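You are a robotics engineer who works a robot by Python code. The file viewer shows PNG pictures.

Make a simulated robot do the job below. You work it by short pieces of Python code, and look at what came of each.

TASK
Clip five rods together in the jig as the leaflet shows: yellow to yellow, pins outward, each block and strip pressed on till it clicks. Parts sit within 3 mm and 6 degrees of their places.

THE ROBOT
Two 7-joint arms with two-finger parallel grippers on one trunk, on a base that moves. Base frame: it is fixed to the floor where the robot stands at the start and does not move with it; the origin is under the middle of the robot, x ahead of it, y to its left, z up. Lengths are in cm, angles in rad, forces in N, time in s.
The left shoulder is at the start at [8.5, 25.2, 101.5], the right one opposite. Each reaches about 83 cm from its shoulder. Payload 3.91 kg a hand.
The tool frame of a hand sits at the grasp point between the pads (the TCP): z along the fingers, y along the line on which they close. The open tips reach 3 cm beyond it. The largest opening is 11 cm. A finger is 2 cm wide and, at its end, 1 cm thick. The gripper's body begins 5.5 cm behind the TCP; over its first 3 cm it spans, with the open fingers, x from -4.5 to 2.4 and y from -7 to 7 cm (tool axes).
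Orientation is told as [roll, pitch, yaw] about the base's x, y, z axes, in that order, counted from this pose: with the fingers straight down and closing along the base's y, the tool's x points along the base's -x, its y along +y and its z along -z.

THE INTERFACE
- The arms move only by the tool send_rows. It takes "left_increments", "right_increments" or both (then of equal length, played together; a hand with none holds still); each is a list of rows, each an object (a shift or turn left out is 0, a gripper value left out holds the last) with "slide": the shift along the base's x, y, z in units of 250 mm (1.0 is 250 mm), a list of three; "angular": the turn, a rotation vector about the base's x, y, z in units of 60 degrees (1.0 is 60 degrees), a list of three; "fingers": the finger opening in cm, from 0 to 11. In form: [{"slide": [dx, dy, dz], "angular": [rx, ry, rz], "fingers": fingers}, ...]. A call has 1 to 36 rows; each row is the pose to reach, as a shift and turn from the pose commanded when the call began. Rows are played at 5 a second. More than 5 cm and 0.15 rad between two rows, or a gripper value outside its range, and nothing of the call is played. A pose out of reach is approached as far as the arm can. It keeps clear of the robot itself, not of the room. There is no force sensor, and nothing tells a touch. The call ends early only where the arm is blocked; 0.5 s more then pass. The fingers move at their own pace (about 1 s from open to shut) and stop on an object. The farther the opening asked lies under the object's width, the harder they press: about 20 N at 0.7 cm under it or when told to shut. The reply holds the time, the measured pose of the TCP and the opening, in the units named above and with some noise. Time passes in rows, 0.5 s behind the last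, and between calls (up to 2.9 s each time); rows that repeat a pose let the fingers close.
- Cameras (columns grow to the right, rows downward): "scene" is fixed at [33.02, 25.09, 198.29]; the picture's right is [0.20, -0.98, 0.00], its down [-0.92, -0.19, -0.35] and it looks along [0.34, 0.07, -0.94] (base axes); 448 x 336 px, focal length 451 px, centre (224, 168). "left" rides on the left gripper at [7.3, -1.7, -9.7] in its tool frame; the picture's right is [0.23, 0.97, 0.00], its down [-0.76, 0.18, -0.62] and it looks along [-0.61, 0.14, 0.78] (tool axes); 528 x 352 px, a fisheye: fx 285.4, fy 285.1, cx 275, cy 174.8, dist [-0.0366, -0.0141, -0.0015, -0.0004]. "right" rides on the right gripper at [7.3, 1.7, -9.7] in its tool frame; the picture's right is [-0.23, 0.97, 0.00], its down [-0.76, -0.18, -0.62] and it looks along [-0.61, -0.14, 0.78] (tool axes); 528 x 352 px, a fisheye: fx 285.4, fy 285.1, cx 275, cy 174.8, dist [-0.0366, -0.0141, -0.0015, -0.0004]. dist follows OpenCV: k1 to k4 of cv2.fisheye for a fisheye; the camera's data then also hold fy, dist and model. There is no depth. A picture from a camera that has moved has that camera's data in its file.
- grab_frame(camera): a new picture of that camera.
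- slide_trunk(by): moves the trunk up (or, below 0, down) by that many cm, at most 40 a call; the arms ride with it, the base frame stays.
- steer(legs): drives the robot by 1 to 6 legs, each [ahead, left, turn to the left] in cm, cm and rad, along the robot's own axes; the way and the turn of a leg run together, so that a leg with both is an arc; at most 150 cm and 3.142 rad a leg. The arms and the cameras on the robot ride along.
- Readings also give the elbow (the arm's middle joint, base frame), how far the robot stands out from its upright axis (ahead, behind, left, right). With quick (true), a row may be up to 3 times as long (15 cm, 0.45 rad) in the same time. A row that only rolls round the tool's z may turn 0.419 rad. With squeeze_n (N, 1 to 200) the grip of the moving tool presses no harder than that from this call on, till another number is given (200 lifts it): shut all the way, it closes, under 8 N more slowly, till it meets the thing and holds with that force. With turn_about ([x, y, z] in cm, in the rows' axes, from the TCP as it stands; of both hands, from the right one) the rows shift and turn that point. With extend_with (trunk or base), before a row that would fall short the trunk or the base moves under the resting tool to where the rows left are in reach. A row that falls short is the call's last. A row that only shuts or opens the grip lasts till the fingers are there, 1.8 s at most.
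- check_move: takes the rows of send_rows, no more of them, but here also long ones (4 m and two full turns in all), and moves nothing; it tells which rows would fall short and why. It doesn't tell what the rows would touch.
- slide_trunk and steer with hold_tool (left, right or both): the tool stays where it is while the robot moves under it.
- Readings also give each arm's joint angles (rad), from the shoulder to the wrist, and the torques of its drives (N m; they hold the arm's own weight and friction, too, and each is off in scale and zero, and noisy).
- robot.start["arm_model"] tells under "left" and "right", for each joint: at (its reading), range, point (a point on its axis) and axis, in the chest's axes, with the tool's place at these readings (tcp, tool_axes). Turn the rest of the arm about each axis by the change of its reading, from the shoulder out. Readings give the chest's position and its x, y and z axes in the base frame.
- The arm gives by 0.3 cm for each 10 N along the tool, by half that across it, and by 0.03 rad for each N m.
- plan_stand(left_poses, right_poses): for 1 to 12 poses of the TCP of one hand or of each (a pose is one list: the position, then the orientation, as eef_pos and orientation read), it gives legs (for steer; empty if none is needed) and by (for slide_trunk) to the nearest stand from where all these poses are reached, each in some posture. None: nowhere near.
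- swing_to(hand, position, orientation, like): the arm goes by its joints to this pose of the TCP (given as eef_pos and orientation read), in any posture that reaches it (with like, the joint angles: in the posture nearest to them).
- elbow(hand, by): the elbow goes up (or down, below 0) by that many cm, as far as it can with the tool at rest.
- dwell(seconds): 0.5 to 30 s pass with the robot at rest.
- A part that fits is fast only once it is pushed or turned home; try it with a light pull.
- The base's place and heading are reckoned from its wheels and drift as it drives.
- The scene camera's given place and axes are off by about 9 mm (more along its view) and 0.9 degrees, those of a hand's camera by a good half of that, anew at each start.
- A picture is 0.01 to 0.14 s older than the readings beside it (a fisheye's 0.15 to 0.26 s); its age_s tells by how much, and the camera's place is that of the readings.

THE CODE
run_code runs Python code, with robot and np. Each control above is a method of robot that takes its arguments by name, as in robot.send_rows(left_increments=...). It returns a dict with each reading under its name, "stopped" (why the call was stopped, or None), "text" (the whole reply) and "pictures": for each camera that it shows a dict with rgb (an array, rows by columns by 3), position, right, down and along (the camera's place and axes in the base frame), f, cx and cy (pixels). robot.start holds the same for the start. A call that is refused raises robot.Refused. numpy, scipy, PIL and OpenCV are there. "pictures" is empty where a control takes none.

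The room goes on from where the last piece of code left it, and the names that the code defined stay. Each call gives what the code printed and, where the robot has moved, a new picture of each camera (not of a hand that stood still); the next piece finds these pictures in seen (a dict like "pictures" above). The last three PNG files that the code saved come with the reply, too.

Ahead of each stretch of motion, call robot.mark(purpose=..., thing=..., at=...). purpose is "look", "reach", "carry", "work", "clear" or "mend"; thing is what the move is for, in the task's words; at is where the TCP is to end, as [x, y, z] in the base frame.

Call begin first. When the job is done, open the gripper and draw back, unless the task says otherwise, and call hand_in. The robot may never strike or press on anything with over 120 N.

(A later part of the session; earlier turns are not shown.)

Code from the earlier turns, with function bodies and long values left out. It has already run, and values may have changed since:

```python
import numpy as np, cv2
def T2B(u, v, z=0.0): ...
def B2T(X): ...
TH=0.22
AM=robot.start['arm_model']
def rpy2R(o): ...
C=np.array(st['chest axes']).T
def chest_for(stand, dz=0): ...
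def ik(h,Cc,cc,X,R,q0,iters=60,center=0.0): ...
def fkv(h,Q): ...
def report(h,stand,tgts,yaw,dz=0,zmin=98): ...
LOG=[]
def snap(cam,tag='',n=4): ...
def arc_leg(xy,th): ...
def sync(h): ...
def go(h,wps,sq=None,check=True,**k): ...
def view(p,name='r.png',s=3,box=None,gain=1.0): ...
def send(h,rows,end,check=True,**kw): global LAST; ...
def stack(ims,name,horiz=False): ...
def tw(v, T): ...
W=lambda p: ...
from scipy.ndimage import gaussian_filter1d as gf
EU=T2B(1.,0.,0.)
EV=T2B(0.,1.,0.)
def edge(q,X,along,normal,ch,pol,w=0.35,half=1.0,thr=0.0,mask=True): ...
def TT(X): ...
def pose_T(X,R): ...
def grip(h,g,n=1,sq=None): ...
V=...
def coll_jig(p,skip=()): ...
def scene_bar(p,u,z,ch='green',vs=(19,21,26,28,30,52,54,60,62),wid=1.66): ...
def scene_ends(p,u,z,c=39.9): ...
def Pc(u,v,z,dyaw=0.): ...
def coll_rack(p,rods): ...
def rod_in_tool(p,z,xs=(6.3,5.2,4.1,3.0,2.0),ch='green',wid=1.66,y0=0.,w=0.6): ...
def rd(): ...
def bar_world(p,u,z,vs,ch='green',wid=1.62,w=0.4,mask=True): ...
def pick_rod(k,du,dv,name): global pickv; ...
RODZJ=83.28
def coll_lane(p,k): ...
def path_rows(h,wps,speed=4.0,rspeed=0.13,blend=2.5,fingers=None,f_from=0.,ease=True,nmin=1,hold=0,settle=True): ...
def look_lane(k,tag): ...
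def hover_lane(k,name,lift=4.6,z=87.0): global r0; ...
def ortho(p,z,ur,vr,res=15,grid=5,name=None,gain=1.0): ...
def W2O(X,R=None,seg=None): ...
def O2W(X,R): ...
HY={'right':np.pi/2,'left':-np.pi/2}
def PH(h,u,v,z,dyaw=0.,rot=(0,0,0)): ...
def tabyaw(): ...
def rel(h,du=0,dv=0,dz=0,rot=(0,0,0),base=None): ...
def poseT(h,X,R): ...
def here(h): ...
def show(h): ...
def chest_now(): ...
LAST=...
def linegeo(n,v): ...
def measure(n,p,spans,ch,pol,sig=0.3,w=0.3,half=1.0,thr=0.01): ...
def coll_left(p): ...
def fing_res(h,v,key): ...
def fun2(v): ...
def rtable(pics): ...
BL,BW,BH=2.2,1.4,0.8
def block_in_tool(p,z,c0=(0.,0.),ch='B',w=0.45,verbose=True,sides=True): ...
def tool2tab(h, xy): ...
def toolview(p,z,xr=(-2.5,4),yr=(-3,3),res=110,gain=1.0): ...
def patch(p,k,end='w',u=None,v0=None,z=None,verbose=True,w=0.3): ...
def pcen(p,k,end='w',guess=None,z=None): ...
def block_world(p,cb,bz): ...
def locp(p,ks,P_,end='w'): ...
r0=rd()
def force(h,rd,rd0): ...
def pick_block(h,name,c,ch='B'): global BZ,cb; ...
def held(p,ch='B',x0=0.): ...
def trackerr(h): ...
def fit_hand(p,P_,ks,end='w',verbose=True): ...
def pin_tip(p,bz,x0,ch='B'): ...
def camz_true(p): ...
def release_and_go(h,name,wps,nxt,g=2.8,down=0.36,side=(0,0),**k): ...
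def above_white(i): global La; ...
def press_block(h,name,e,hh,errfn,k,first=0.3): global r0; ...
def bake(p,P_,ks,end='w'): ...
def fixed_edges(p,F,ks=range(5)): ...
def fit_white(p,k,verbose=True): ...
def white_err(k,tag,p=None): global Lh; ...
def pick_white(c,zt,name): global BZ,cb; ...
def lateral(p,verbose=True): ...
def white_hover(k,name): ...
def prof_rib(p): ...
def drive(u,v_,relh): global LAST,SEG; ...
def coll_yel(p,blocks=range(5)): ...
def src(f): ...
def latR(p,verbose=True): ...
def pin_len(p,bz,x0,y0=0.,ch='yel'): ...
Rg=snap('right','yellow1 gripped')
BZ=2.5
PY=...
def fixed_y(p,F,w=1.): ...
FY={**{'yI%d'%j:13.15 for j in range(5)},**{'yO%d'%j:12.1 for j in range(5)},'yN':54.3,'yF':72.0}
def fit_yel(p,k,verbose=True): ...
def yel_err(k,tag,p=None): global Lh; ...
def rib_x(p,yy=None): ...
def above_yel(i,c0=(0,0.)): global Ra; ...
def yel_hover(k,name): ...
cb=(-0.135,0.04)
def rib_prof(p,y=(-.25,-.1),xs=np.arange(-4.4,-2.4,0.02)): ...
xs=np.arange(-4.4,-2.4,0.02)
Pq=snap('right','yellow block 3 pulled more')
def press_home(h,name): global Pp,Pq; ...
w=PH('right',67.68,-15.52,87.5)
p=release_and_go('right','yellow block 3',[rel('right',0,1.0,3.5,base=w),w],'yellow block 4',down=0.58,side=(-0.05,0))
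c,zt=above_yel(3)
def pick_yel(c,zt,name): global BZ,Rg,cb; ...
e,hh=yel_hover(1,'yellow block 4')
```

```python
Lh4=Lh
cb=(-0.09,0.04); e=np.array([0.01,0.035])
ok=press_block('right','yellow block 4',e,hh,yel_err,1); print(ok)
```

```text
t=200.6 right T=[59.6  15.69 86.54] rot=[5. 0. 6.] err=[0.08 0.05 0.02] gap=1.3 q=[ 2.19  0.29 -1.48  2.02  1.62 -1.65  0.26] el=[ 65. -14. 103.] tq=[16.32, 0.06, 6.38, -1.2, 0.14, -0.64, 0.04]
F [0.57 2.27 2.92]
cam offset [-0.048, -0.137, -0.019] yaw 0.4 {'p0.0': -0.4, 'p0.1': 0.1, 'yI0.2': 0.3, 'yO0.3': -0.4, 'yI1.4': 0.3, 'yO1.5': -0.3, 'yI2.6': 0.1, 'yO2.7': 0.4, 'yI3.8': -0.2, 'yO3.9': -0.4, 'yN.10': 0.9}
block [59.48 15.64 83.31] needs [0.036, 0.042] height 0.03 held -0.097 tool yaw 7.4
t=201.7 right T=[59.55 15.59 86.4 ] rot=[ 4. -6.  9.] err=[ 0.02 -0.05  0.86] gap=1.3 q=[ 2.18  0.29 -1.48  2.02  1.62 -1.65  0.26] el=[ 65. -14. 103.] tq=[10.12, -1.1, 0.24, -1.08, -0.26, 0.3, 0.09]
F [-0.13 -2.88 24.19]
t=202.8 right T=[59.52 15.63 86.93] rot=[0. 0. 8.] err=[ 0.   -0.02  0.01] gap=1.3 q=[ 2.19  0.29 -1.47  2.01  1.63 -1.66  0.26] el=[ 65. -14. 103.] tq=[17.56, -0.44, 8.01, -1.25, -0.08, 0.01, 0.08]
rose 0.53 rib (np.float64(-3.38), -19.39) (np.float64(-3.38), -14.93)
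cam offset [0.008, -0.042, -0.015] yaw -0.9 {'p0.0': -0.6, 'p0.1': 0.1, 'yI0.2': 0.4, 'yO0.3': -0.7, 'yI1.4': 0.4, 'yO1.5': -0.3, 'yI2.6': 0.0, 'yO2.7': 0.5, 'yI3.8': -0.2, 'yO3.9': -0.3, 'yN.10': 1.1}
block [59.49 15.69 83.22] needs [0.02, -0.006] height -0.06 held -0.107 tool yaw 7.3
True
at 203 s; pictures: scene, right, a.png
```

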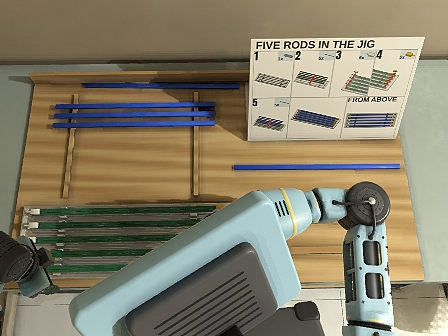

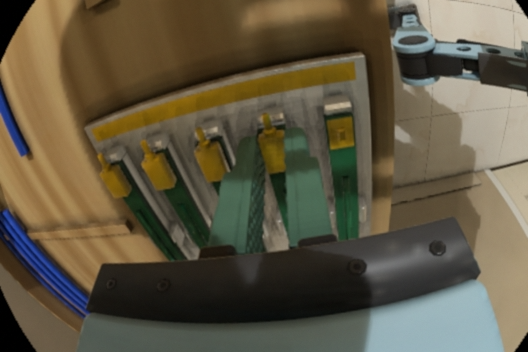

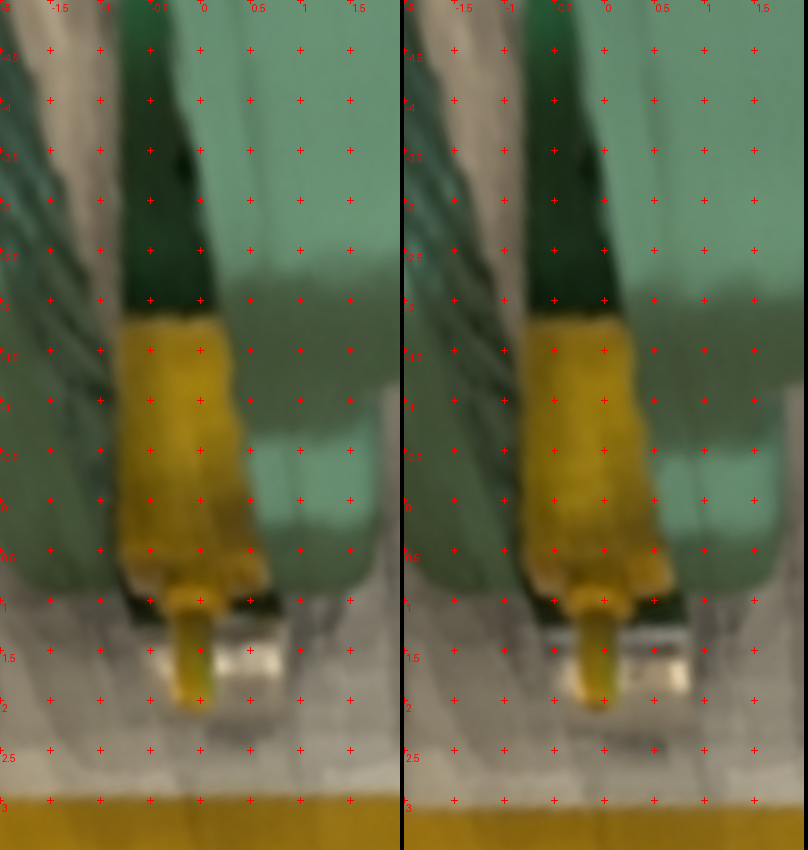

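```python
P4=[Lh4,Pp,Pq]
w=PH('right',67.55,-21.16,87.5)
p=release_and_go('right','yellow block 4',[rel('right',0,1.0,3.5,base=w),w],'yellow block 5',down=0.52)
P4.append(p)
toolview(p,BZ,xr=(-5,3.5),yr=(-2.5,2.5),res=100,gain=1.4).save('a.png')
c,zt=above_yel(4)
for p in P4:
    f=fit_yel(p,1,False); q=W(p); out={}
    for n,X,al,nr,ch,pol,w_,hf in [('pN',[53.65,14,81.86],EV,EU,'wood',-1,.35,.8),('pN2',[53.65,17,81.86],EV,EU,'wood',-1,.35,.8),('boN',[51.75,14,80.9],EV,EU,'wood',1,.4,.8),('yN',[54.33,12.63,81.88],EV,EU,'yel',1,.3,.3)]:
        e_=edge(q,tw(V,X),al,nr,ch,pol,w_,hf,0.02)
        if e_: out[n]=round(f(np.array(X)+[e_[1],0,0])[0],3)
    print(out,f(np.r_[pcen(p,0,'y',PY[0])[0],RODZJ]).round(3).tolist())
```

```text
t=203.4 right T=[59.59 15.82 86.46] rot=[2. 0. 8.] err=[0.07 0.17 0.06] gap=1.3 q=[ 2.18  0.29 -1.48  2.01  1.62 -1.65  0.26] el=[ 65. -13. 103.] tq=[15.74, -0.45, 6.72, -0.96, -0.3, 0.2, 0.06]
t=204.0 right T=[59.49 15.74 86.39] rot=[2. 0. 8.] err=[-0.03  0.1  -0.01] gap=2.76 q=[ 2.18  0.29 -1.48  2.02  1.62 -1.65  0.26] el=[ 65. -14. 102.] tq=[18.31, -0.42, 7.76, -1.52, -0.07, -0.12, 0.05]
t=207.1 right T=[ 67.63 -21.19  87.63] rot=[2. 0. 8.] err=[ 0.08 -0.03  0.13] gap=2.76 q=[ 2.05  1.34 -1.31  2.08  1.62 -1.71 -0.73] el=[ 46. -41. 102.] tq=[11.37, 1.25, 7.27, -0.67, -0.06, -0.1, 0.02]
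zt 4.98 {'boN': np.float64(51.695), 'wF': np.float64(60.628), 'yF': np.float64(68.597), 'sF': np.float64(83.408), 'sN': np.float64(82.194)}
ys [[-0.753, -0.758, -0.758], [0.578, 0.597, 0.595]] far [-1.21 -1.22 -1.22] near [nan nan] -> x,y -0.115 -0.083 width 1.346
len 3.574
{'pN': np.float64(53.646), 'pN2': np.float64(53.644), 'boN': np.float64(51.678), 'yN': np.float64(54.345)} [55.794, 15.713, 83.234]
{'pN': np.float64(53.67), 'pN2': np.float64(53.673), 'boN': np.float64(51.699), 'yN': np.float64(54.356)} [55.797, 15.694, 83.265]
{'pN': np.float64(53.633), 'pN2': np.float64(53.63), 'boN': np.float64(51.654), 'yN': np.float64(54.329)} [55.785, 15.758, 83.165]
{'pN': np.float64(53.661), 'pN2': np.float64(53.648), 'boN': np.float64(51.669), 'yN': np.float64(54.338)} [55.791, 15.729, 83.211]
at 207 s; pictures: scene, right, a.png
```

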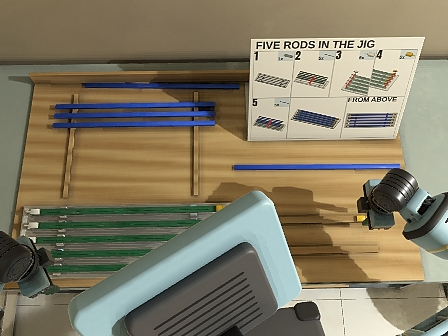

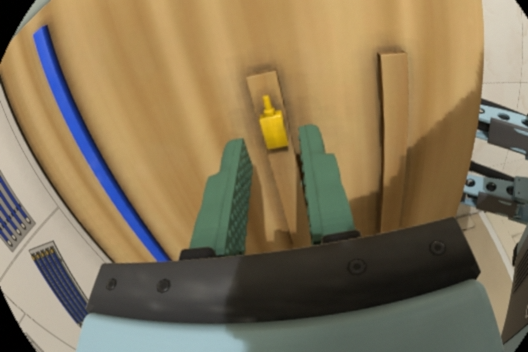

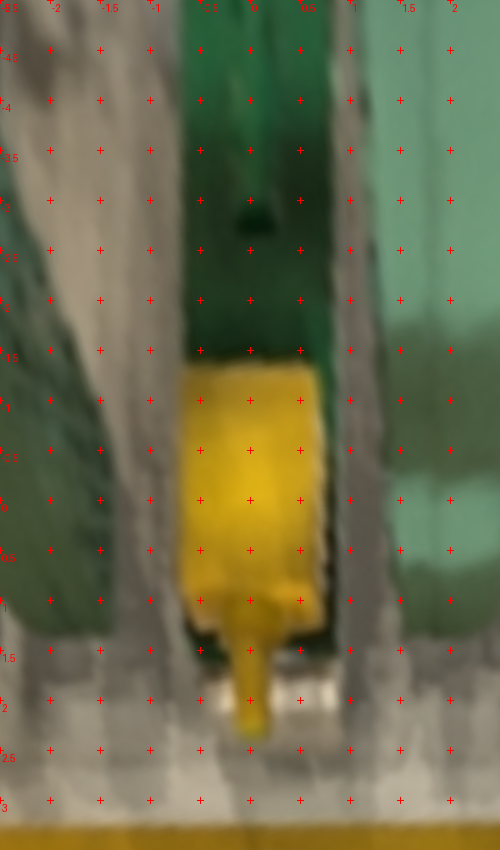

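```python
FY.update(yN=54.35,pN=53.66,boN=51.69); PY[0]=np.array([55.80,15.685])
_fy=fixed_y
def fixed_y(p,F,w=1.):
    out=_fy(p,F,w); q=W(p); cam=TT(q['position'])
    if cam[0]<59:
        for n,X,ch,pol,w_,hf in [('pN',[F['pN'],14,81.86],'wood',-1,.35,.8),('pN',[F['pN'],17,81.86],'wood',-1,.35,.8),('boN',[F['boN'],14,80.9],'wood',1,.4,.8),('yF',[F['yF'],12.63,81.88],'yel',-1,.4,.3)]:
            e_=edge(q,tw(V,X),EV,EU,ch,pol,w_,hf,0.02)
            if e_: out.append((n,0,np.array(X)+[e_[1],0,0]))
    return out
for p in P4: fit_yel(p,1)
pick_yel(c,zt-0.04,'yellow block 5')
e,hh=yel_hover(0,'yellow block 5')
ortho(W(Lh),RODZJ,(51,63),(12,20),res=90,grid=0.5,name='b.png',gain=1.5)
```

```text
cam offset [0.047, -0.011, -0.108] yaw -2.2 {'p0.0': -0.5, 'p0.1': -0.5, 'yI0.2': 0.4, 'yO0.3': 0.0, 'yI1.4': 0.4, 'yO1.5': -0.1, 'yI2.6': 0.0, 'yO2.7': 0.6, 'yI3.8': -0.4, 'yO3.9': 0.0, 'yN.10': 0.1, 'pN.11': -0.1, 'pN.12': -0.0, 'boN.13': 0.6, 'yF.14': 0.6}
cam offset [-0.016, -0.018, -0.064] yaw -1.7 {'p0.0': -1.2, 'p0.1': -0.6, 'yI0.2': 0.7, 'yO0.3': -0.2, 'yI1.4': 0.5, 'yO1.5': 0.0, 'yI2.6': 0.0, 'yO2.7': 0.7, 'yI3.8': -0.4, 'yO3.9': -0.2, 'yN.10': -0.0, 'pN.11': 0.4, 'pN.12': 0.7, 'boN.13': 0.7, 'yF.14': 0.6}
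cam offset [0.014, 0.017, -0.159] yaw -1.6 {'p0.0': -0.5, 'p0.1': -0.1, 'yI0.2': 0.4, 'yO0.3': -0.5, 'yI1.4': 0.4, 'yO1.5': -0.3, 'yI2.6': -0.0, 'yO2.7': 0.6, 'yI3.8': -0.3, 'yO3.9': -0.0, 'yN.10': -0.0, 'pN.11': 0.1, 'pN.12': 0.1, 'boN.13': 0.5, 'yF.14': 0.5}
cam offset [0.008, -0.107, -0.105] yaw -0.5 {'p0.0': -0.8, 'p0.1': -0.3, 'yI0.2': 0.6, 'yO0.3': -0.2, 'yI1.4': 0.6, 'yO1.5': -0.3, 'yI2.6': -0.0, 'yO2.7': 0.5, 'yI3.8': -0.1, 'yO3.9': -0.4, 'yN.10': -0.2, 'pN.11': 0.8, 'pN.12': 0.2, 'boN.13': 0.3, 'yF.14': 0.4}
t=208.3 right T=[ 67.55 -20.88  84.92] rot=[0. 0. 8.] err=[-0.13  0.16 -0.06] gap=2.76 q=[ 2.    1.34 -1.33  2.09  1.57 -1.65 -0.73] el=[ 46. -41. 101.] tq=[10.94, 1.73, 6.81, -0.52, -0.13, 0.02, 0.02]
t=208.8 right T=[ 67.55 -20.88  84.91] rot=[0. 0. 8.] err=[-0.13  0.16 -0.07] gap=1.29 q=[ 2.    1.34 -1.33  2.09  1.57 -1.65 -0.73] el=[ 46. -41. 101.] tq=[11.2, 1.49, 7.32, -0.38, -0.05, -0.02, -0.01]
held 0.058 [-1.04 -1.04 -1.05] BZ 2.4 2.246 2.332 2.403 len 3.589
t=212.3 right T=[55.81 15.81 87.18] rot=[2. 0. 8.] err=[ 0.01  0.06 -0.05] gap=1.29 q=[ 2.19  0.26 -1.46  2.11  1.64 -1.66  0.39] el=[ 65. -12. 103.] tq=[16.12, -0.43, 7.29, -0.7, -0.07, -0.1, 0.03]
cam offset [0.011, 0.008, -0.069] yaw -0.9 {'yI0.0': 0.1, 'yO0.1': -0.1, 'yI1.2': 0.3, 'yO1.3': -0.4, 'yI2.4': -0.4, 'yO2.5': 0.6, 'yN.6': 0.9, 'pN.7': -1.0, 'yF.8': 0.1}
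block [55.76 15.65 83.91] needs [0.042, 0.034] height 0.63 held 0.042 tool yaw 6.6
at 212 s; pictures: scene, right, b.png
```

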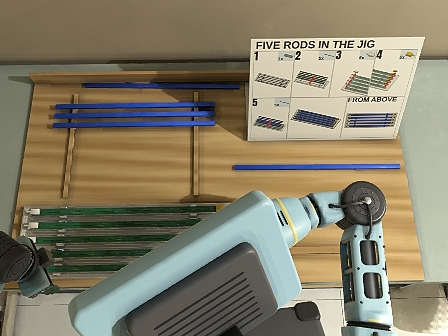

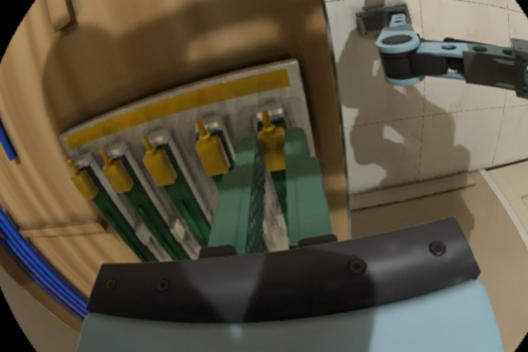

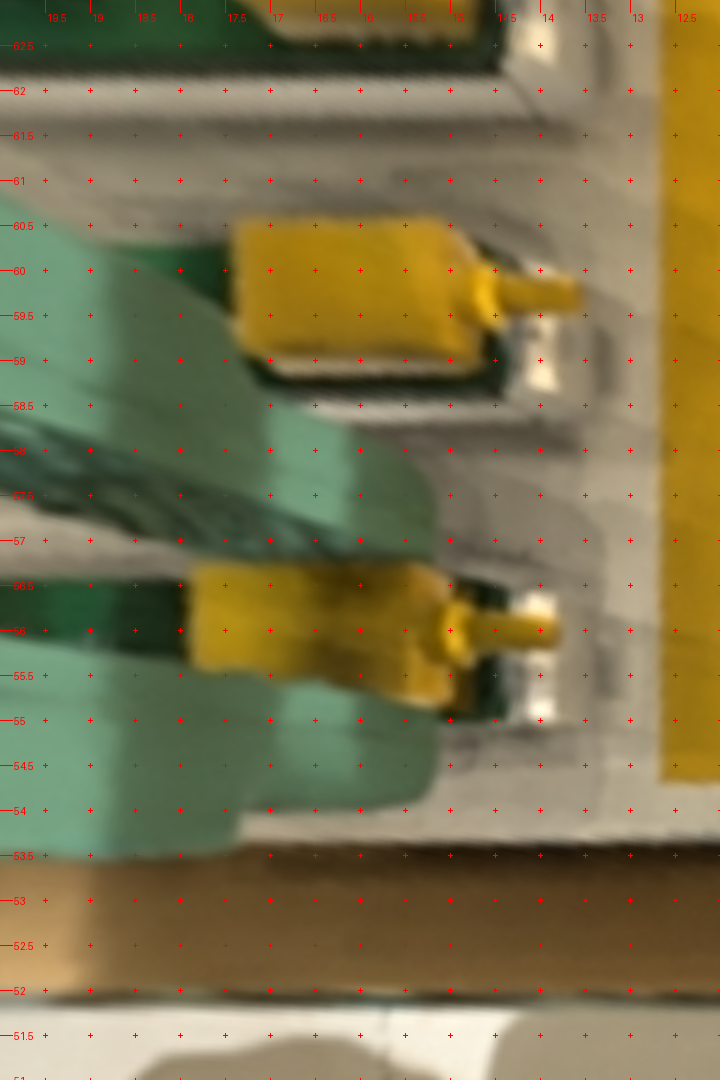

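```python
cb=(0.045,0.04); e=np.array([0.035,0.02])
ok=press_block('right','yellow block 5',e,hh,yel_err,0); print(ok)
```

```text
t=213.3 right T=[55.89 15.72 86.61] rot=[2. 2. 8.] err=[ 0.06 -0.04  0.11] gap=1.29 q=[ 2.18  0.26 -1.48  2.11  1.62 -1.65  0.38] el=[ 65. -13. 103.] tq=[16.06, -0.63, 6.39, -1.24, -0.23, -0.05, 0.13]
F [-0.85 -0.69  2.19]
cam offset [-0.02, -0.003, -0.05] yaw -0.8 {'yI0.0': 0.3, 'yO0.1': -0.3, 'yI1.2': 0.4, 'yO1.3': -0.5, 'yI2.4': -0.3, 'yO2.5': 0.5, 'yN.6': 0.9, 'pN.7': -0.9, 'yF.8': 0.0}
block [55.83 15.67 83.33] needs [-0.028, 0.013] height 0.05 held 0.035 tool yaw 7.0
t=214.2 right T=[55.87 15.74 86.56] rot=[ 4. -6.  7.] err=[ 0.03 -0.02  0.95] gap=1.29 q=[ 2.19  0.26 -1.49  2.11  1.63 -1.64  0.38] el=[ 65. -12. 103.] tq=[9.9, -1.47, 1.2, -1.16, -0.32, 0.42, -0.03]
F [-0.34 -3.45 22.28]
t=215.4 right T=[55.87 15.87 87.11] rot=[-3. -3.  8.] err=[0.03 0.1  0.03] gap=1.29 q=[ 2.2   0.26 -1.48  2.1   1.64 -1.65  0.38] el=[ 65. -12. 104.] tq=[16.4, -0.78, 7.03, -0.75, -0.12, 0.1, 0.07]
rose 0.55 rib (np.float64(-3.62), -19.34) (np.float64(-3.52), -16.43)
cam offset [-0.066, -0.055, -0.129] yaw -0.7 {'yI0.0': 0.4, 'yO0.1': -0.1, 'yI1.2': 0.4, 'yO1.3': -0.8, 'yI2.4': -0.3, 'yO2.5': 0.5, 'yN.6': 0.9, 'pN.7': -1.1, 'yF.8': 0.1}
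block [55.79 15.7  83.2 ] needs [0.009, -0.011] height -0.08 held 0.028 tool yaw 6.7
True
at 215 s; pictures: scene, a.png
```

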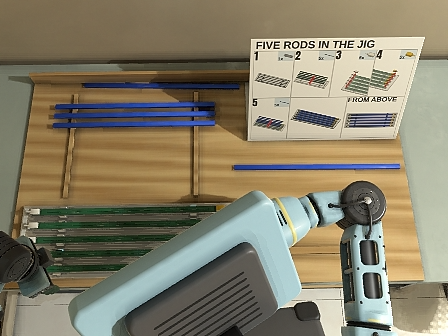

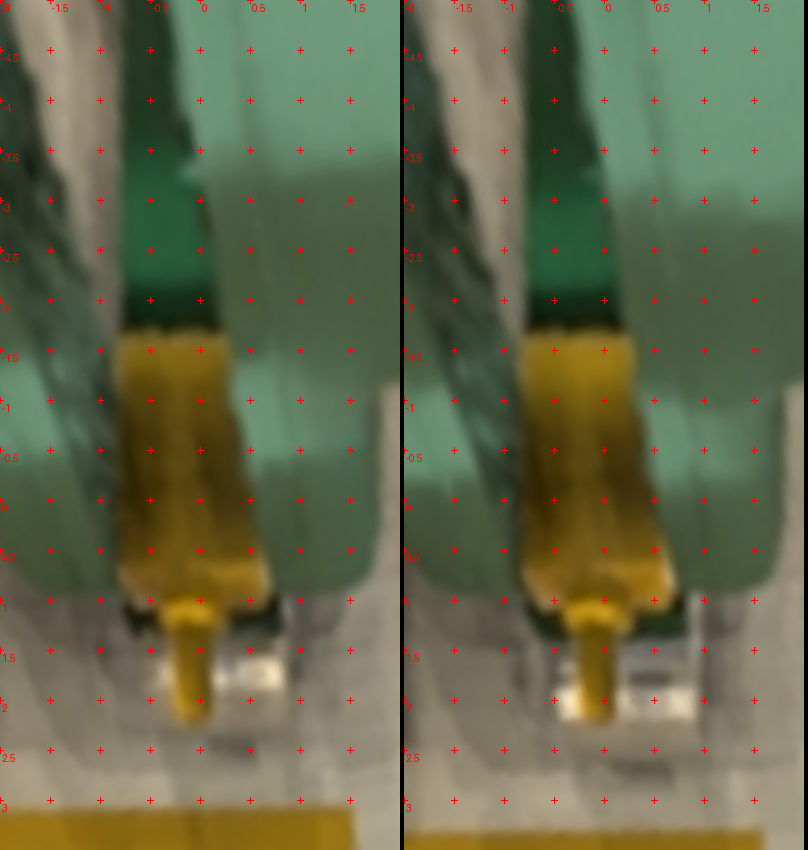

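```python
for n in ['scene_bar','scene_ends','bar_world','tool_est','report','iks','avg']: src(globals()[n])
S=snap('scene','yellows on',n=8); Lp=snap('left','parked at B2'); view(Lp,'a.png',2)
ortho(W(S),83.5,(50,112),(-38,72),res=12,grid=5,name='b.png')
G={p['tag']:p for p in LOG if p['cam']=='right'}
stack([ortho(W(G['yellow1 high hover']),81.7,(79,86),(6,16),res=70,grid=1,gain=1.3),ortho(W(G['above yellow5']),81.7,(79,86),(-38,-28),res=70,grid=1,gain=1.3)],'c.png',True)
```

```text
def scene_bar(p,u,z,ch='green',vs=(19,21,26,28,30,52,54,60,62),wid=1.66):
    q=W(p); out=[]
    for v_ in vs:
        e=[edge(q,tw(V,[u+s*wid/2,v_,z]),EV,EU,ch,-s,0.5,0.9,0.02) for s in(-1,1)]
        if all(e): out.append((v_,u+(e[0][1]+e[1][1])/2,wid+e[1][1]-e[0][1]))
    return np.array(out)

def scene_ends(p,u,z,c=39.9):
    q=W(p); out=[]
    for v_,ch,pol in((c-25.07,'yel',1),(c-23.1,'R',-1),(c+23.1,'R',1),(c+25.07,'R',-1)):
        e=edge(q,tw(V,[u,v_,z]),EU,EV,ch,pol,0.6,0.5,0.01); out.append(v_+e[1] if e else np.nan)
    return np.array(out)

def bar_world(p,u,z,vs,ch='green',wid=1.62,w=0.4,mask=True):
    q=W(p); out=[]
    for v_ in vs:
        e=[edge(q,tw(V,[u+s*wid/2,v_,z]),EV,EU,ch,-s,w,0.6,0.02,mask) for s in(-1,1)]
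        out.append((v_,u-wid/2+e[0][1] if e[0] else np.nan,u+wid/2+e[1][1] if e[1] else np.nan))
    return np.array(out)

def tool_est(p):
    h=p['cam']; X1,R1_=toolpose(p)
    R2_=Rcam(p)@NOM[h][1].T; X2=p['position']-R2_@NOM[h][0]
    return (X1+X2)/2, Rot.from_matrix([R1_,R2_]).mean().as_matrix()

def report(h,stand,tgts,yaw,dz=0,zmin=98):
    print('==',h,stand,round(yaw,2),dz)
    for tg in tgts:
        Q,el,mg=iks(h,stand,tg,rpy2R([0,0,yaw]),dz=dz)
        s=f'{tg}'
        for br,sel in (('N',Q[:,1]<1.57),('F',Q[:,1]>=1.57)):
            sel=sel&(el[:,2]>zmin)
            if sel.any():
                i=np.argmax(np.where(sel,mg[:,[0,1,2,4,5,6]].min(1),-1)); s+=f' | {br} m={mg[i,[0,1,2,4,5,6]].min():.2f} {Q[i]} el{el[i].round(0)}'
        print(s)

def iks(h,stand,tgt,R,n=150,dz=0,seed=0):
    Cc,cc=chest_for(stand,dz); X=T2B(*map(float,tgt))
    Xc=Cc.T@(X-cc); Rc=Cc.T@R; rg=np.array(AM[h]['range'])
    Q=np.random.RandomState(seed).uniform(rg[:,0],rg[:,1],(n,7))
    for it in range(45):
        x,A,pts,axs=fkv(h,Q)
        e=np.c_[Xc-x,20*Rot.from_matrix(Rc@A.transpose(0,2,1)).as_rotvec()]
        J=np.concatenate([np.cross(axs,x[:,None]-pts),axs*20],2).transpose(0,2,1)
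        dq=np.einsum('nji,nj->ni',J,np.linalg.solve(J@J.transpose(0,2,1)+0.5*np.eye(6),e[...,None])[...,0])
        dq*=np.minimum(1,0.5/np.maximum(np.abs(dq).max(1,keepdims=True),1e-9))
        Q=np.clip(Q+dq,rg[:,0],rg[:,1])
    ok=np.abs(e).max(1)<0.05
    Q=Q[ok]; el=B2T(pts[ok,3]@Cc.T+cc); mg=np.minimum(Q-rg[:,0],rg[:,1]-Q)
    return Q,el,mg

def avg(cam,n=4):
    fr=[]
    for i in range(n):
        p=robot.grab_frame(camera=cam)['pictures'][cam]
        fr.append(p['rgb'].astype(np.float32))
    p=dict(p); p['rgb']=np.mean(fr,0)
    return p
at 215 s; pictures: a.png, b.png, c.png
```

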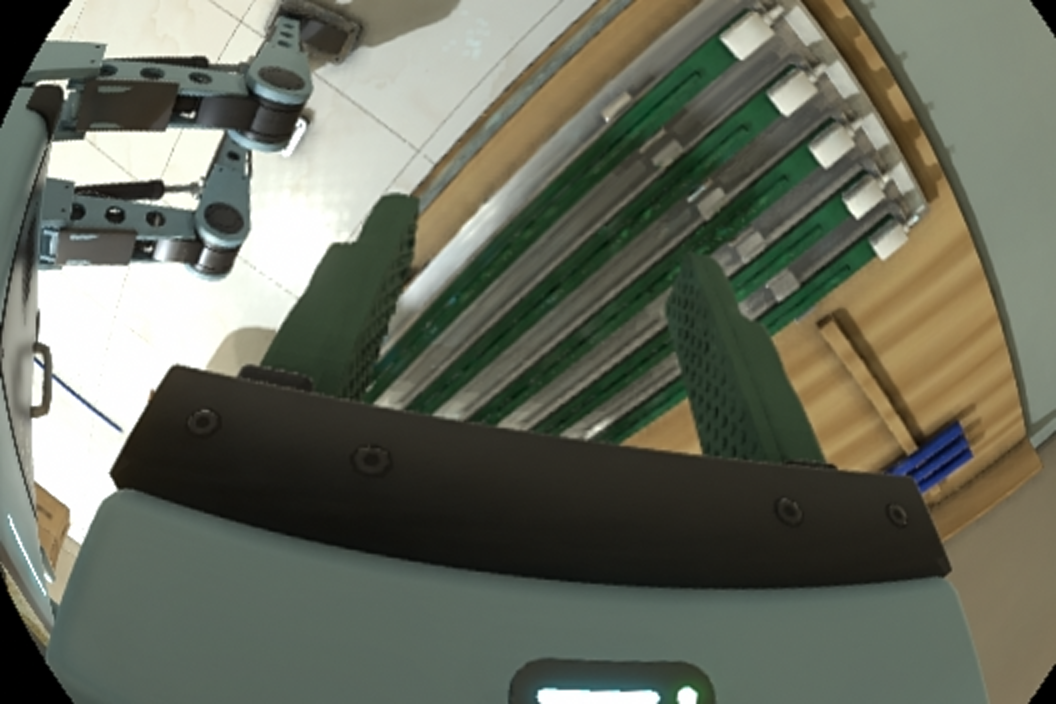

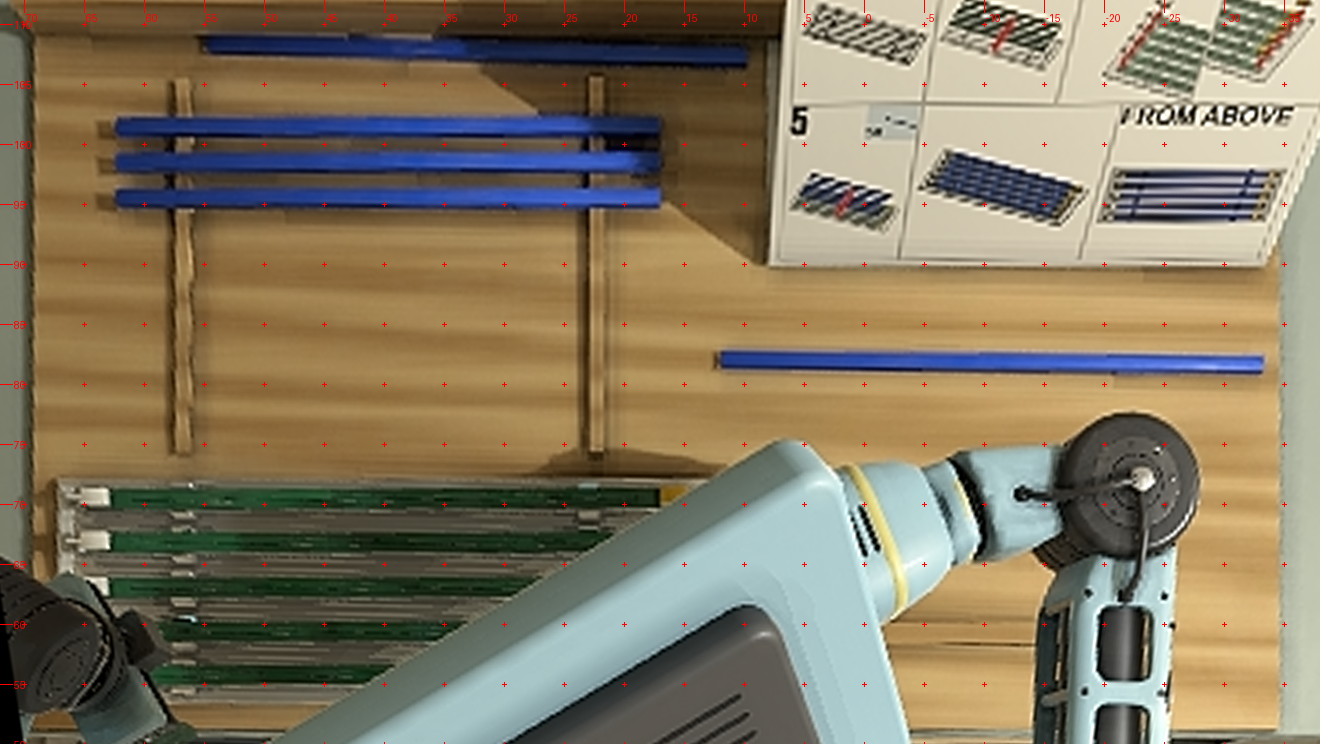

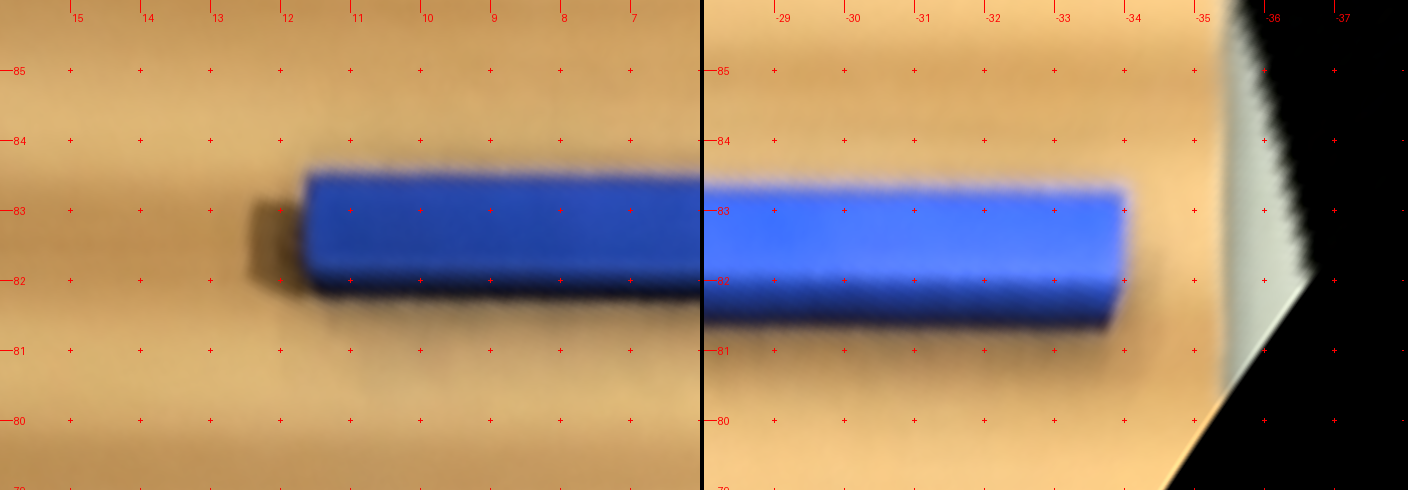

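```python
q=W(S); print('scene cam',TT(q['position']))
def E(q,X,al,nr,ch,pol,w=.6,half=.4,thr=.01):
    e=edge(q,tw(V,X),al,nr,ch,pol,w,half,thr,mask=False); return (X[0] if nr is EU else X[1])+e[1] if e else np.nan
for u in(96.05,99.1,102.15):
    a=E(q,[u,17.1,82.5],EU,EV,'blue',1); b=E(q,[u,62.9,82.5],EU,EV,'blue',-1); print(u,round(a,2),round(b,2),round(b-a,2),round((a+b)/2,2))
a=E(q,[82.5,-33.9,81.7],EU,EV,'blue',1); b=E(q,[82.5,11.9,81.7],EU,EV,'blue',-1); print('right',a,b,b-a,(a+b)/2)
a=E(q,[109,9.8,81.7],EU,EV,'blue',1); b=E(q,[109.2,55.6,81.7],EU,EV,'blue',-1); print('far',a,b,b-a,(a+b)/2)
print('lane5',E(q,[70.9,17.0,84.08],EU,EV,'R',-1,half=.3),[E(q,[u,63,83.28],EU,EV,'R',1) for u in(70.5,66.8,63.1)])
# hand-cam ends of right strip in odo3 frame
for p in LOG:
    if p['cam']=='right' and p['seg']==3:
        qq=W(p); cv=TT(qq['position'])
        if 'hover' in p['tag'] or 'yellow1' in p['tag']: print(p['tag'],cv.round(1),'left end',round(E(qq,[82.9,11.7,81.7],EU,EV,'blue',-1,.5,.4),3))
        if cv[1]<-20: print(p['tag'],cv.round(1),'right end',round(E(qq,[82.7,-34,81.7],EU,EV,'blue',1,.5,.4),3))
def chk(h,wps,**k):
    rows,end=path_rows(h,wps,speed=12,rspeed=0.5,**k); r=robot.check_move(**{h+'_increments':rows}); print(r['text'][:500])
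for u in(70.6,63.1,55.8):
    chk('right',[rel('right',0,0,6),PH('right',82.7,-11.1,88),PH('right',82.7,-11.1,84.1),PH('right',82.7,-11.1,92),PH('right',u,40,92),PH('right',u,40,85.3)])
```

```text
scene cam [ 38.41  16.48 197.75]
96.05 17.01 62.83 45.82 39.92
99.1 16.74 62.83 46.09 39.78
102.15 17.07 62.83 45.76 39.95
right -34.07104487637233 11.878813528534991 45.949858404907324 -11.096115673918671
far 9.632993019670202 55.474090873722105 45.8410978540519 32.55354194669616
lane5 17.02719918825432 [np.float64(63.001323347320906), np.float64(62.990953406633565), np.float64(63.09427130649146)]
above yellow1 [65.4 -6.8 97.6] left end 11.706
yellow1 gripped [65.7 -6.8 95. ] left end nan
yellow1 high hover [68.5  7.5 99.8] left end 11.657
yellow1 hover [68.7  7.6 97.4] left end 11.74
yellow block 2 hover [64.8  7.2 97.4] left end 11.602
yellow block 3 hover [61.1  7.2 97.5] left end 11.672
above yellow4 [ 65.9 -23.8  97.6] right end nan
yellow block 4 gripped [ 65.7 -23.7  95. ] right end nan
yellow block 4 hover [57.6  7.4 97.3] left end 11.715
above yellow5 [ 65.8 -29.4  97.6] right end -34.005
yellow block 5 gripped [ 65.7 -29.2  95. ] right end -34.005
yellow block 5 hover [53.9  7.5 97.3] left end 11.649
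right hand would fall short: row 10, 11, 12, 13, 14 (row 10: the arm would meet the robot's body; short by 7.0 cm and 0.0 rad; no clear posture reaches the last pose from here; it does with the base 7.1 cm ahead and 7.1 to the left; it does with the tool turned by [0.506, 0.122, 0.0] rad about the base axes; with extend_with the robot looks for a place from which the rows are in reach)
right hand would fall short: row 10, 11, 12, 13, 14 (row 10: the arm would meet the robot's body; short by 5.3 cm and 0.0 rad; no clear posture reaches the last pose from here; it does with the base 7.1 cm ahead and 7.1 to the left; it does with the tool turned by [0.506, 0.122, 0.0] rad about the base axes; with extend_with the robot looks for a place from which the rows are in reach)
right hand would fall short: row 11, 12, 13, 14, 15 (row 11: the arm would meet the robot's body; short by 6.3 cm and 0.0 rad; no clear posture reaches the last pose from here; it does with the base 0.0 cm ahead and 10.0 to the left; it does with the tool turned by [0.262, 0.454, 0.0] rad about the base axes; with extend_with the robot looks for a place from which the rows are in reach)
at 215 s; pictures: scene
```

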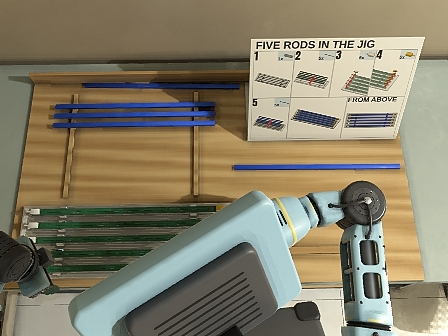

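```python
rows=[]
for p in LOG:
    if p['cam']=='right' and p['seg']==3 and ('hover' in p['tag'] or 'pressed' in p['tag'] or 'released' in p['tag']):
        k={'1':4,'2':3,'3':2,'4':1,'5':0}[[ch for ch in p['tag'] if ch.isdigit()][0]]
        f=fit_yel(p,k,False); qq=W(p); c0=TT(qq['position']); c1=f(c0)
        uF=np.nanmean([E(qq,[83.55,v_,81.7],EV,EU,'blue',-1,.6,.6) for v_ in(8,10)]); uN=np.nanmean([E(qq,[82.3,v_,80.9],EV,EU,'blue',1,.6,.6) for v_ in(8,10)])
        rows.append((c1[0],c1[2],(uF-c0[0])/(c0[2]-81.7),(uN-c0[0])/(c0[2]-80.9)))
rows=np.array(rows); rows=rows[np.isfinite(rows).all(1)]
for j,nm in((2,'far top'),(3,'near bottom')):
    A=np.c_[np.ones(len(rows)),rows[:,j]]; b=rows[:,0]+rows[:,j]*rows[:,1]; x=np.linalg.lstsq(A,b,rcond=None)[0]; print(nm,x,(A@x-b).round(2))
print('left cam',TT(W(Lp)['position']),here('left'))
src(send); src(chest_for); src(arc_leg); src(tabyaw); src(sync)
print(AM['left']['range'])
for p in LOG:
    if p['seg']==1 and p['cam']=='right': print(p['id'],p['tag'],pose_T(*W(p)['toolw'])[0].round(1),p['read']['right_joint angles'],B2T(p['read']['right_elbow']).round(0),p['read'].get('robot x, y, heading'))
```

```text
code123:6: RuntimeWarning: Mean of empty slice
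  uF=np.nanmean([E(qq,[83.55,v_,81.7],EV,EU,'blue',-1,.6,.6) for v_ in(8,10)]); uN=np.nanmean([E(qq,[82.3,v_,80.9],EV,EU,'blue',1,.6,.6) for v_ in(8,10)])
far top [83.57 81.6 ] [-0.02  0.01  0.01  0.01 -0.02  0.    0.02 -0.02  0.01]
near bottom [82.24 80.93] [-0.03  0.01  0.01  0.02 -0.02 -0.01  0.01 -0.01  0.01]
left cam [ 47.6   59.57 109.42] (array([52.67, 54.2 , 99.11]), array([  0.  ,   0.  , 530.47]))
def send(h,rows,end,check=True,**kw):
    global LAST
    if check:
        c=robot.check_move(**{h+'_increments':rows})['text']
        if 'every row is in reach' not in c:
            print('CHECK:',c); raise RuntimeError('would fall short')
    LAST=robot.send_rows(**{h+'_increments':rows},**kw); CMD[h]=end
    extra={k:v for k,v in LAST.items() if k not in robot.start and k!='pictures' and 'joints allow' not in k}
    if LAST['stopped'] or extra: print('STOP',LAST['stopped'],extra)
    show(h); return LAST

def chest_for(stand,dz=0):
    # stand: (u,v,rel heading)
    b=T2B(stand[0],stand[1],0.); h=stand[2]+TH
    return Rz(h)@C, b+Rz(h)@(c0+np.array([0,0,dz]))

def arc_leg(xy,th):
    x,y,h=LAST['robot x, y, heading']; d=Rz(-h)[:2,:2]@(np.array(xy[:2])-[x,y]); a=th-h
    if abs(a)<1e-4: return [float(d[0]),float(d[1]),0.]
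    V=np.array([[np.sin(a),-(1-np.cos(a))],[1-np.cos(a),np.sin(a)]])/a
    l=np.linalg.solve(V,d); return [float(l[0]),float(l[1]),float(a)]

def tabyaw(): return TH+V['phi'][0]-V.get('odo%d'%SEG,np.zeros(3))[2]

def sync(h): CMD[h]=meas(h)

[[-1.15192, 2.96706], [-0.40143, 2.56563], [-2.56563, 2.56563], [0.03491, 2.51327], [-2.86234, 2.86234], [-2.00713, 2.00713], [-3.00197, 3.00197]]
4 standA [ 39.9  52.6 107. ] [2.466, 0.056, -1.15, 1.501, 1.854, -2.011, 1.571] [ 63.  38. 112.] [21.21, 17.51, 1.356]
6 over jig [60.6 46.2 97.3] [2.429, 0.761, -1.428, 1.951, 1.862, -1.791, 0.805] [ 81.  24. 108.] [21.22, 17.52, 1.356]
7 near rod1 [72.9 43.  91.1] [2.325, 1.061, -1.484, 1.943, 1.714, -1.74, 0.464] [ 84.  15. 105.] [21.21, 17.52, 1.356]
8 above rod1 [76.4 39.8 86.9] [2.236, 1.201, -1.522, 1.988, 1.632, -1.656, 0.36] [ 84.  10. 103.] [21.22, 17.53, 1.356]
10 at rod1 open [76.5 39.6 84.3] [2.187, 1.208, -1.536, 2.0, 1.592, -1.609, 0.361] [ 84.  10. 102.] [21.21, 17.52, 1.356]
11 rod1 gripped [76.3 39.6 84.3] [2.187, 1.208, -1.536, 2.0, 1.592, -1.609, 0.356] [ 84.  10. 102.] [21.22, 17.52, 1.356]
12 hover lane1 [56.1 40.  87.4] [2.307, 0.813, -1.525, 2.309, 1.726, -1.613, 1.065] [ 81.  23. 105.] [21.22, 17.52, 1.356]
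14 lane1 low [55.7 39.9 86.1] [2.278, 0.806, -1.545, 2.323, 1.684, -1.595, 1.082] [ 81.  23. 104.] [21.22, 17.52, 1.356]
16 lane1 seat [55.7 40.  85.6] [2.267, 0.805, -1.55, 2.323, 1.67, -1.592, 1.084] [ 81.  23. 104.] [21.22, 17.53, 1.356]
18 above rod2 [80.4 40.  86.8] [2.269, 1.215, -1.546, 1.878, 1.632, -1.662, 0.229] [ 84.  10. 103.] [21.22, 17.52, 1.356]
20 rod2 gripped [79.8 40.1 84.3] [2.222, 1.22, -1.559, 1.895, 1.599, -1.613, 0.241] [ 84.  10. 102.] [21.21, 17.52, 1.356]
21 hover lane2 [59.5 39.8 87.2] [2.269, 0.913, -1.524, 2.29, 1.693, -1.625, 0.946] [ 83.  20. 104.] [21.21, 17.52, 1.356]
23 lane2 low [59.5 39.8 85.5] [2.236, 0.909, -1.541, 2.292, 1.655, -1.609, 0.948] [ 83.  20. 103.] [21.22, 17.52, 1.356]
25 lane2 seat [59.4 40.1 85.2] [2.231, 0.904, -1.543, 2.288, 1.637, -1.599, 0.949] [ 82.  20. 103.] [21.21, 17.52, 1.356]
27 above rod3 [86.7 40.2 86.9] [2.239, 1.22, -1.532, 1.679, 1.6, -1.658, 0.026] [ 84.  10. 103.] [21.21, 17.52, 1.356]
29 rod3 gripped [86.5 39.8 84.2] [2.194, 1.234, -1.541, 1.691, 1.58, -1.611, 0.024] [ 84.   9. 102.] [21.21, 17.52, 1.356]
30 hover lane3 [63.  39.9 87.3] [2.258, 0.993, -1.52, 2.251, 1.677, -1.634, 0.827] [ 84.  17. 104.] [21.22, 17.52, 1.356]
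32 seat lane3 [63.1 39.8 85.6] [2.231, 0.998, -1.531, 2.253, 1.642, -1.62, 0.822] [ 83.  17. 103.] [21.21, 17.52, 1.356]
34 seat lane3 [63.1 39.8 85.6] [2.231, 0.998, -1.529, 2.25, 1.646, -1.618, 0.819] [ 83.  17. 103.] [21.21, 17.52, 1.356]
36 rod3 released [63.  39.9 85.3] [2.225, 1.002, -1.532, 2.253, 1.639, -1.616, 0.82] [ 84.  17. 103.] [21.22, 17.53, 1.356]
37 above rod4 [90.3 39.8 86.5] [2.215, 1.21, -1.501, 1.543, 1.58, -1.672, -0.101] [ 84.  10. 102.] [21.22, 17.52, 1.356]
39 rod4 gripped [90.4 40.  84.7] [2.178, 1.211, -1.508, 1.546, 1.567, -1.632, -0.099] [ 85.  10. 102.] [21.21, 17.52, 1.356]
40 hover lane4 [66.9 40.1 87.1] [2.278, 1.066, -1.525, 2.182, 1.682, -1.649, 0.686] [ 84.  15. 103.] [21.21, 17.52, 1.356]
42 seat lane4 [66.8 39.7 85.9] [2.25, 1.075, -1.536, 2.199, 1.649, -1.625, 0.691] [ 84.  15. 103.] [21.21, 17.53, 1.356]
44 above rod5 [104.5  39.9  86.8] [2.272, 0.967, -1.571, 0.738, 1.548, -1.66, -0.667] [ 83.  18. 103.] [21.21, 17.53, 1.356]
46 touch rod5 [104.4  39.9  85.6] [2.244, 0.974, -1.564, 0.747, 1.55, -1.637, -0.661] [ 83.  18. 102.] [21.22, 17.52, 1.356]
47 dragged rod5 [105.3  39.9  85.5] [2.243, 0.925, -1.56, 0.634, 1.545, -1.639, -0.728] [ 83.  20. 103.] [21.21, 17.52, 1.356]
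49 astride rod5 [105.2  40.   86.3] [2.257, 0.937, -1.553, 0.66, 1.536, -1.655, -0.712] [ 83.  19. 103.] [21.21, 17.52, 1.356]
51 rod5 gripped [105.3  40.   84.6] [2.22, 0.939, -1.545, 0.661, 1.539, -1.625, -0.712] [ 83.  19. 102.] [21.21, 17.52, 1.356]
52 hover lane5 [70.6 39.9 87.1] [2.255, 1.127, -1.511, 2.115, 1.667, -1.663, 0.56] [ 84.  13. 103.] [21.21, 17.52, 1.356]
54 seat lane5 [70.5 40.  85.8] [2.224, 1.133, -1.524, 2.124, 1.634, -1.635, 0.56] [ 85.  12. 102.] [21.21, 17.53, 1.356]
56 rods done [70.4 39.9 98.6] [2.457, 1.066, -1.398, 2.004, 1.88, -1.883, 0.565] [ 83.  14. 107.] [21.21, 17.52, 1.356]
at 215 s; pictures: none, as the robot has not moved
```

```python
print(HY,TH, here('left'),LAST['left_joint angles'],LAST['robot x, y, heading'],TT(O2W(np.r_[LAST['robot x, y, heading'][:2],0.],np.eye(3))[0]),V['odo3'])
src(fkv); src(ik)
for stand in[(20.9,12.8,0.1),(22,12.5,0.45),(23.3,12.5,0.8),(24.5,12.5,1.14)]:
    report('left',stand,[(52.7,54.2,99),(51,60,99),(49,60,99)],TH+HY['left']+0.53)
report('right',(24.5,12.5,1.14),[(55.8,40,85.3),(108.7,32.6,84.2),(107.3,32.6,84)],TH+HY['right'])
```

```text
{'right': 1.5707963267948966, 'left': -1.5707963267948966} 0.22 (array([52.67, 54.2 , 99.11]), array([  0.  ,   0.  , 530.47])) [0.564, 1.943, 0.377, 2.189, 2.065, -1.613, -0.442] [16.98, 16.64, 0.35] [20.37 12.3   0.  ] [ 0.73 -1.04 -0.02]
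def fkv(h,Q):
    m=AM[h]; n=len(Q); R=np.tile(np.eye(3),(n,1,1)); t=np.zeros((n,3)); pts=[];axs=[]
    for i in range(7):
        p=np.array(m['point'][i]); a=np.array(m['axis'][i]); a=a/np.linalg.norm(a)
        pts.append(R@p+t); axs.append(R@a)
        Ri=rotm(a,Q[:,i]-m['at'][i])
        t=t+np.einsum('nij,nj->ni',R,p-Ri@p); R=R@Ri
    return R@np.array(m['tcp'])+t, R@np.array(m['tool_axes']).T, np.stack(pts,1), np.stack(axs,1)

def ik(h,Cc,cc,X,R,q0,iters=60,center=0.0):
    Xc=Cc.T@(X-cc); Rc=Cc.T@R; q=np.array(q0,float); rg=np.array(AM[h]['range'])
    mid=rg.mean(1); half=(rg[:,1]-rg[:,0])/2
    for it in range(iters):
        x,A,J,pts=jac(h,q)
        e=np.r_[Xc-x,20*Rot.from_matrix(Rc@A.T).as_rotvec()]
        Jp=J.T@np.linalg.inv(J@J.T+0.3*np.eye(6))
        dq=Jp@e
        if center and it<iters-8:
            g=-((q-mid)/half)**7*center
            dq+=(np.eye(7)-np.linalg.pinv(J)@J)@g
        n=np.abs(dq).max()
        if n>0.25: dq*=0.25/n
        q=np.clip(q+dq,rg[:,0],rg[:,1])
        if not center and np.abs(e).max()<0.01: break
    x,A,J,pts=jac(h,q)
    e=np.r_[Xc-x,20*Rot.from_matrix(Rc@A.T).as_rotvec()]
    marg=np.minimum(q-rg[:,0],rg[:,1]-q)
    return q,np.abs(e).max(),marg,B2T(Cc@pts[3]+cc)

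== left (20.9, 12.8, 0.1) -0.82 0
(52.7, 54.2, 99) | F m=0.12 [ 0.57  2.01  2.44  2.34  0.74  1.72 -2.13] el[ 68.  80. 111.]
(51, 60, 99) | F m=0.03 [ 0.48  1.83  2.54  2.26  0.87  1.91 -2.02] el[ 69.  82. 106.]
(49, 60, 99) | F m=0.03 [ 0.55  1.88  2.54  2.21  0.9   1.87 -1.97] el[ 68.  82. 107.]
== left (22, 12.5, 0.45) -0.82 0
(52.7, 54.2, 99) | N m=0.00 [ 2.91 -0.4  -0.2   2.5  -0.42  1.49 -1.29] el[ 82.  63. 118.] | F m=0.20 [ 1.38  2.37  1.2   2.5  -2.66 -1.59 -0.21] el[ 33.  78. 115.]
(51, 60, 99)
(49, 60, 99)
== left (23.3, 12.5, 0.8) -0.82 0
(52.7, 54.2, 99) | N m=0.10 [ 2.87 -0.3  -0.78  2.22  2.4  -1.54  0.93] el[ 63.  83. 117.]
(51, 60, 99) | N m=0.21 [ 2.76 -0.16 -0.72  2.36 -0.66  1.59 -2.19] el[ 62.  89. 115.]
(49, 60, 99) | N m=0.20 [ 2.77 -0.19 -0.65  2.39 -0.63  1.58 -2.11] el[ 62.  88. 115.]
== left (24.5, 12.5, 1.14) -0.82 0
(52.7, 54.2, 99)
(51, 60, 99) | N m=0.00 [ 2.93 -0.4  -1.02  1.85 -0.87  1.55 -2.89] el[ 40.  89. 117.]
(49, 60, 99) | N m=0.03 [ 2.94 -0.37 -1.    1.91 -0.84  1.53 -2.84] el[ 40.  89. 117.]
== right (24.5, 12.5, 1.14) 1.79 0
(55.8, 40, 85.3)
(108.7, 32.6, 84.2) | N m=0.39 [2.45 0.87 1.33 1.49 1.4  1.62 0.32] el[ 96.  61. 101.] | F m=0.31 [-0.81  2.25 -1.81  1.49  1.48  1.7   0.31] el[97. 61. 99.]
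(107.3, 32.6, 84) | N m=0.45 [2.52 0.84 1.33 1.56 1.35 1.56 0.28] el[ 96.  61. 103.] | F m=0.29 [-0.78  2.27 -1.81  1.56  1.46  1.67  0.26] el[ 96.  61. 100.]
at 215 s; pictures: none, as the robot has not moved
```

```python
print([k for k in robot.start if 'chest' in k], C)
c0=np.array(robot.start[[k for k in robot.start if 'chest' in k and 'axes' not in k][0]],float); print(c0, LAST[[k for k in robot.start if 'chest' in k and 'axes' not in k][0]])
q=np.array(LAST['left_joint angles'])
for tg,dy in[((52.7,54.2,99),0.53),((50,60,99),0.53),((49,60,99),0.8)]:
    q=np.array(LAST['left_joint angles']); print(tg,dy)
    for s in np.linspace(0,1,6):
        stand=(20.4+4.1*s,12.3,0.105+1.035*s); Cc,cc=chest_for(stand)
        q,er,mg,el=ik('left',Cc,cc,T2B(*map(float,tg)),rpy2R([0,0,TH+HY['left']+dy]),q,center=0.3)
        print('  ',round(s,1),q,round(er,2),mg.min().round(2),el.round(0))
report('right',(24.5,12.5,1.14),[(55.8,40,85.3),(108.7,32.6,84.2),(107.3,32.6,84)],TH+HY['right'])
```

```text
['chest position', 'chest axes'] [[ 0.82  0.    0.57]
 [ 0.    1.    0.  ]
 [-0.57  0.    0.82]]
[  6.9    0.04 102.73] [23.24, 19.19, 103.42]
(52.7, 54.2, 99) 0.53
   0.0 [ 0.7   2.07  0.2   2.18  2.14 -1.51 -0.52] 0.0 0.33 [ 25.  67. 118.]
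   0.2 [ 0.08  2.16  0.84  2.05  2.11 -1.52 -0.5 ] 0.0 0.41 [ 25.  68. 118.]
   0.4 [-0.29  2.38  1.22  1.89  2.06 -1.56 -0.52] 0.0 0.19 [ 25.  67. 117.]
   0.6 [-0.48  2.57  1.42  1.71  2.   -1.61 -0.59] 2.51 0.0 [ 22.  66. 115.]
   0.8 [-0.54  2.57  1.5   1.58  1.98 -1.61 -0.67] 12.54 0.0 [ 12.  65. 113.]
   1.0 [-0.55  2.57  1.52  1.54  1.98 -1.56 -0.72] 21.63 0.0 [  2.  62. 113.]
(50, 60, 99) 0.53
   0.0 [ 0.99  2.1  -0.16  2.14  2.12 -1.53 -0.74] 0.0 0.38 [ 20.  67. 118.]
   0.2 [ 0.33  2.1   0.53  2.03  2.11 -1.52 -0.7 ] 0.0 0.47 [ 20.  68. 118.]
   0.4 [-0.16  2.27  1.04  1.88  2.07 -1.55 -0.7 ] 0.0 0.3 [ 20.  68. 117.]
   0.6 [-0.42  2.52  1.32  1.69  2.01 -1.6  -0.75] 0.0 0.05 [ 20.  66. 116.]
   0.8 [-0.55  2.57  1.48  1.52  1.95 -1.65 -0.82] 9.01 0.0 [ 12.  65. 113.]
   1.0 [-0.57  2.57  1.51  1.45  1.95 -1.61 -0.88] 19.44 0.0 [  2.  62. 113.]
(49, 60, 99) 0.8
   0.0 [ 1.05  2.1  -0.21  2.16  2.13 -1.53 -0.47] 0.0 0.35 [ 19.  67. 118.]
   0.2 [ 0.39  2.09  0.47  2.06  2.11 -1.51 -0.43] 0.0 0.46 [ 19.  68. 118.]
   0.4 [-0.13  2.25  1.01  1.91  2.07 -1.54 -0.43] 0.0 0.32 [ 19.  68. 117.]
   0.6 [-0.4   2.49  1.3   1.72  2.02 -1.59 -0.48] 0.0 0.07 [ 19.  66. 116.]
   0.8 [-0.54  2.57  1.47  1.55  1.96 -1.64 -0.55] 7.79 0.0 [ 12.  65. 113.]
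   1.0 [-0.57  2.57  1.51  1.47  1.96 -1.61 -0.61] 18.24 0.0 [  2.  62. 113.]
== right (24.5, 12.5, 1.14) 1.79 0
(55.8, 40, 85.3) | N m=0.49 [ 2.48  0.8  -1.8   2.33  1.72 -1.42  1.06] el[ 81.  23. 108.] | F m=0.24 [-0.88  2.32  1.59  2.33 -1.48  1.59 -2.06] el[ 82.  23. 104.]
(108.7, 32.6, 84.2) | N m=0.46 [2.45 0.48 2.1  0.7  0.9  1.36 1.66] el[ 79.  27. 108.] | F m=0.46 [-0.6   2.1   0.81  0.71  2.03 -1.43 -0.87] el[ 84.  15. 106.]
(107.3, 32.6, 84) | N m=0.48 [2.48 0.41 2.08 0.84 0.93 1.32 1.61] el[ 77.  29. 109.] | F m=0.51 [-0.54  2.05  0.79  0.85  1.99 -1.41 -0.79] el[ 84.  13. 107.]
at 215 s; pictures: none, as the robot has not moved
```

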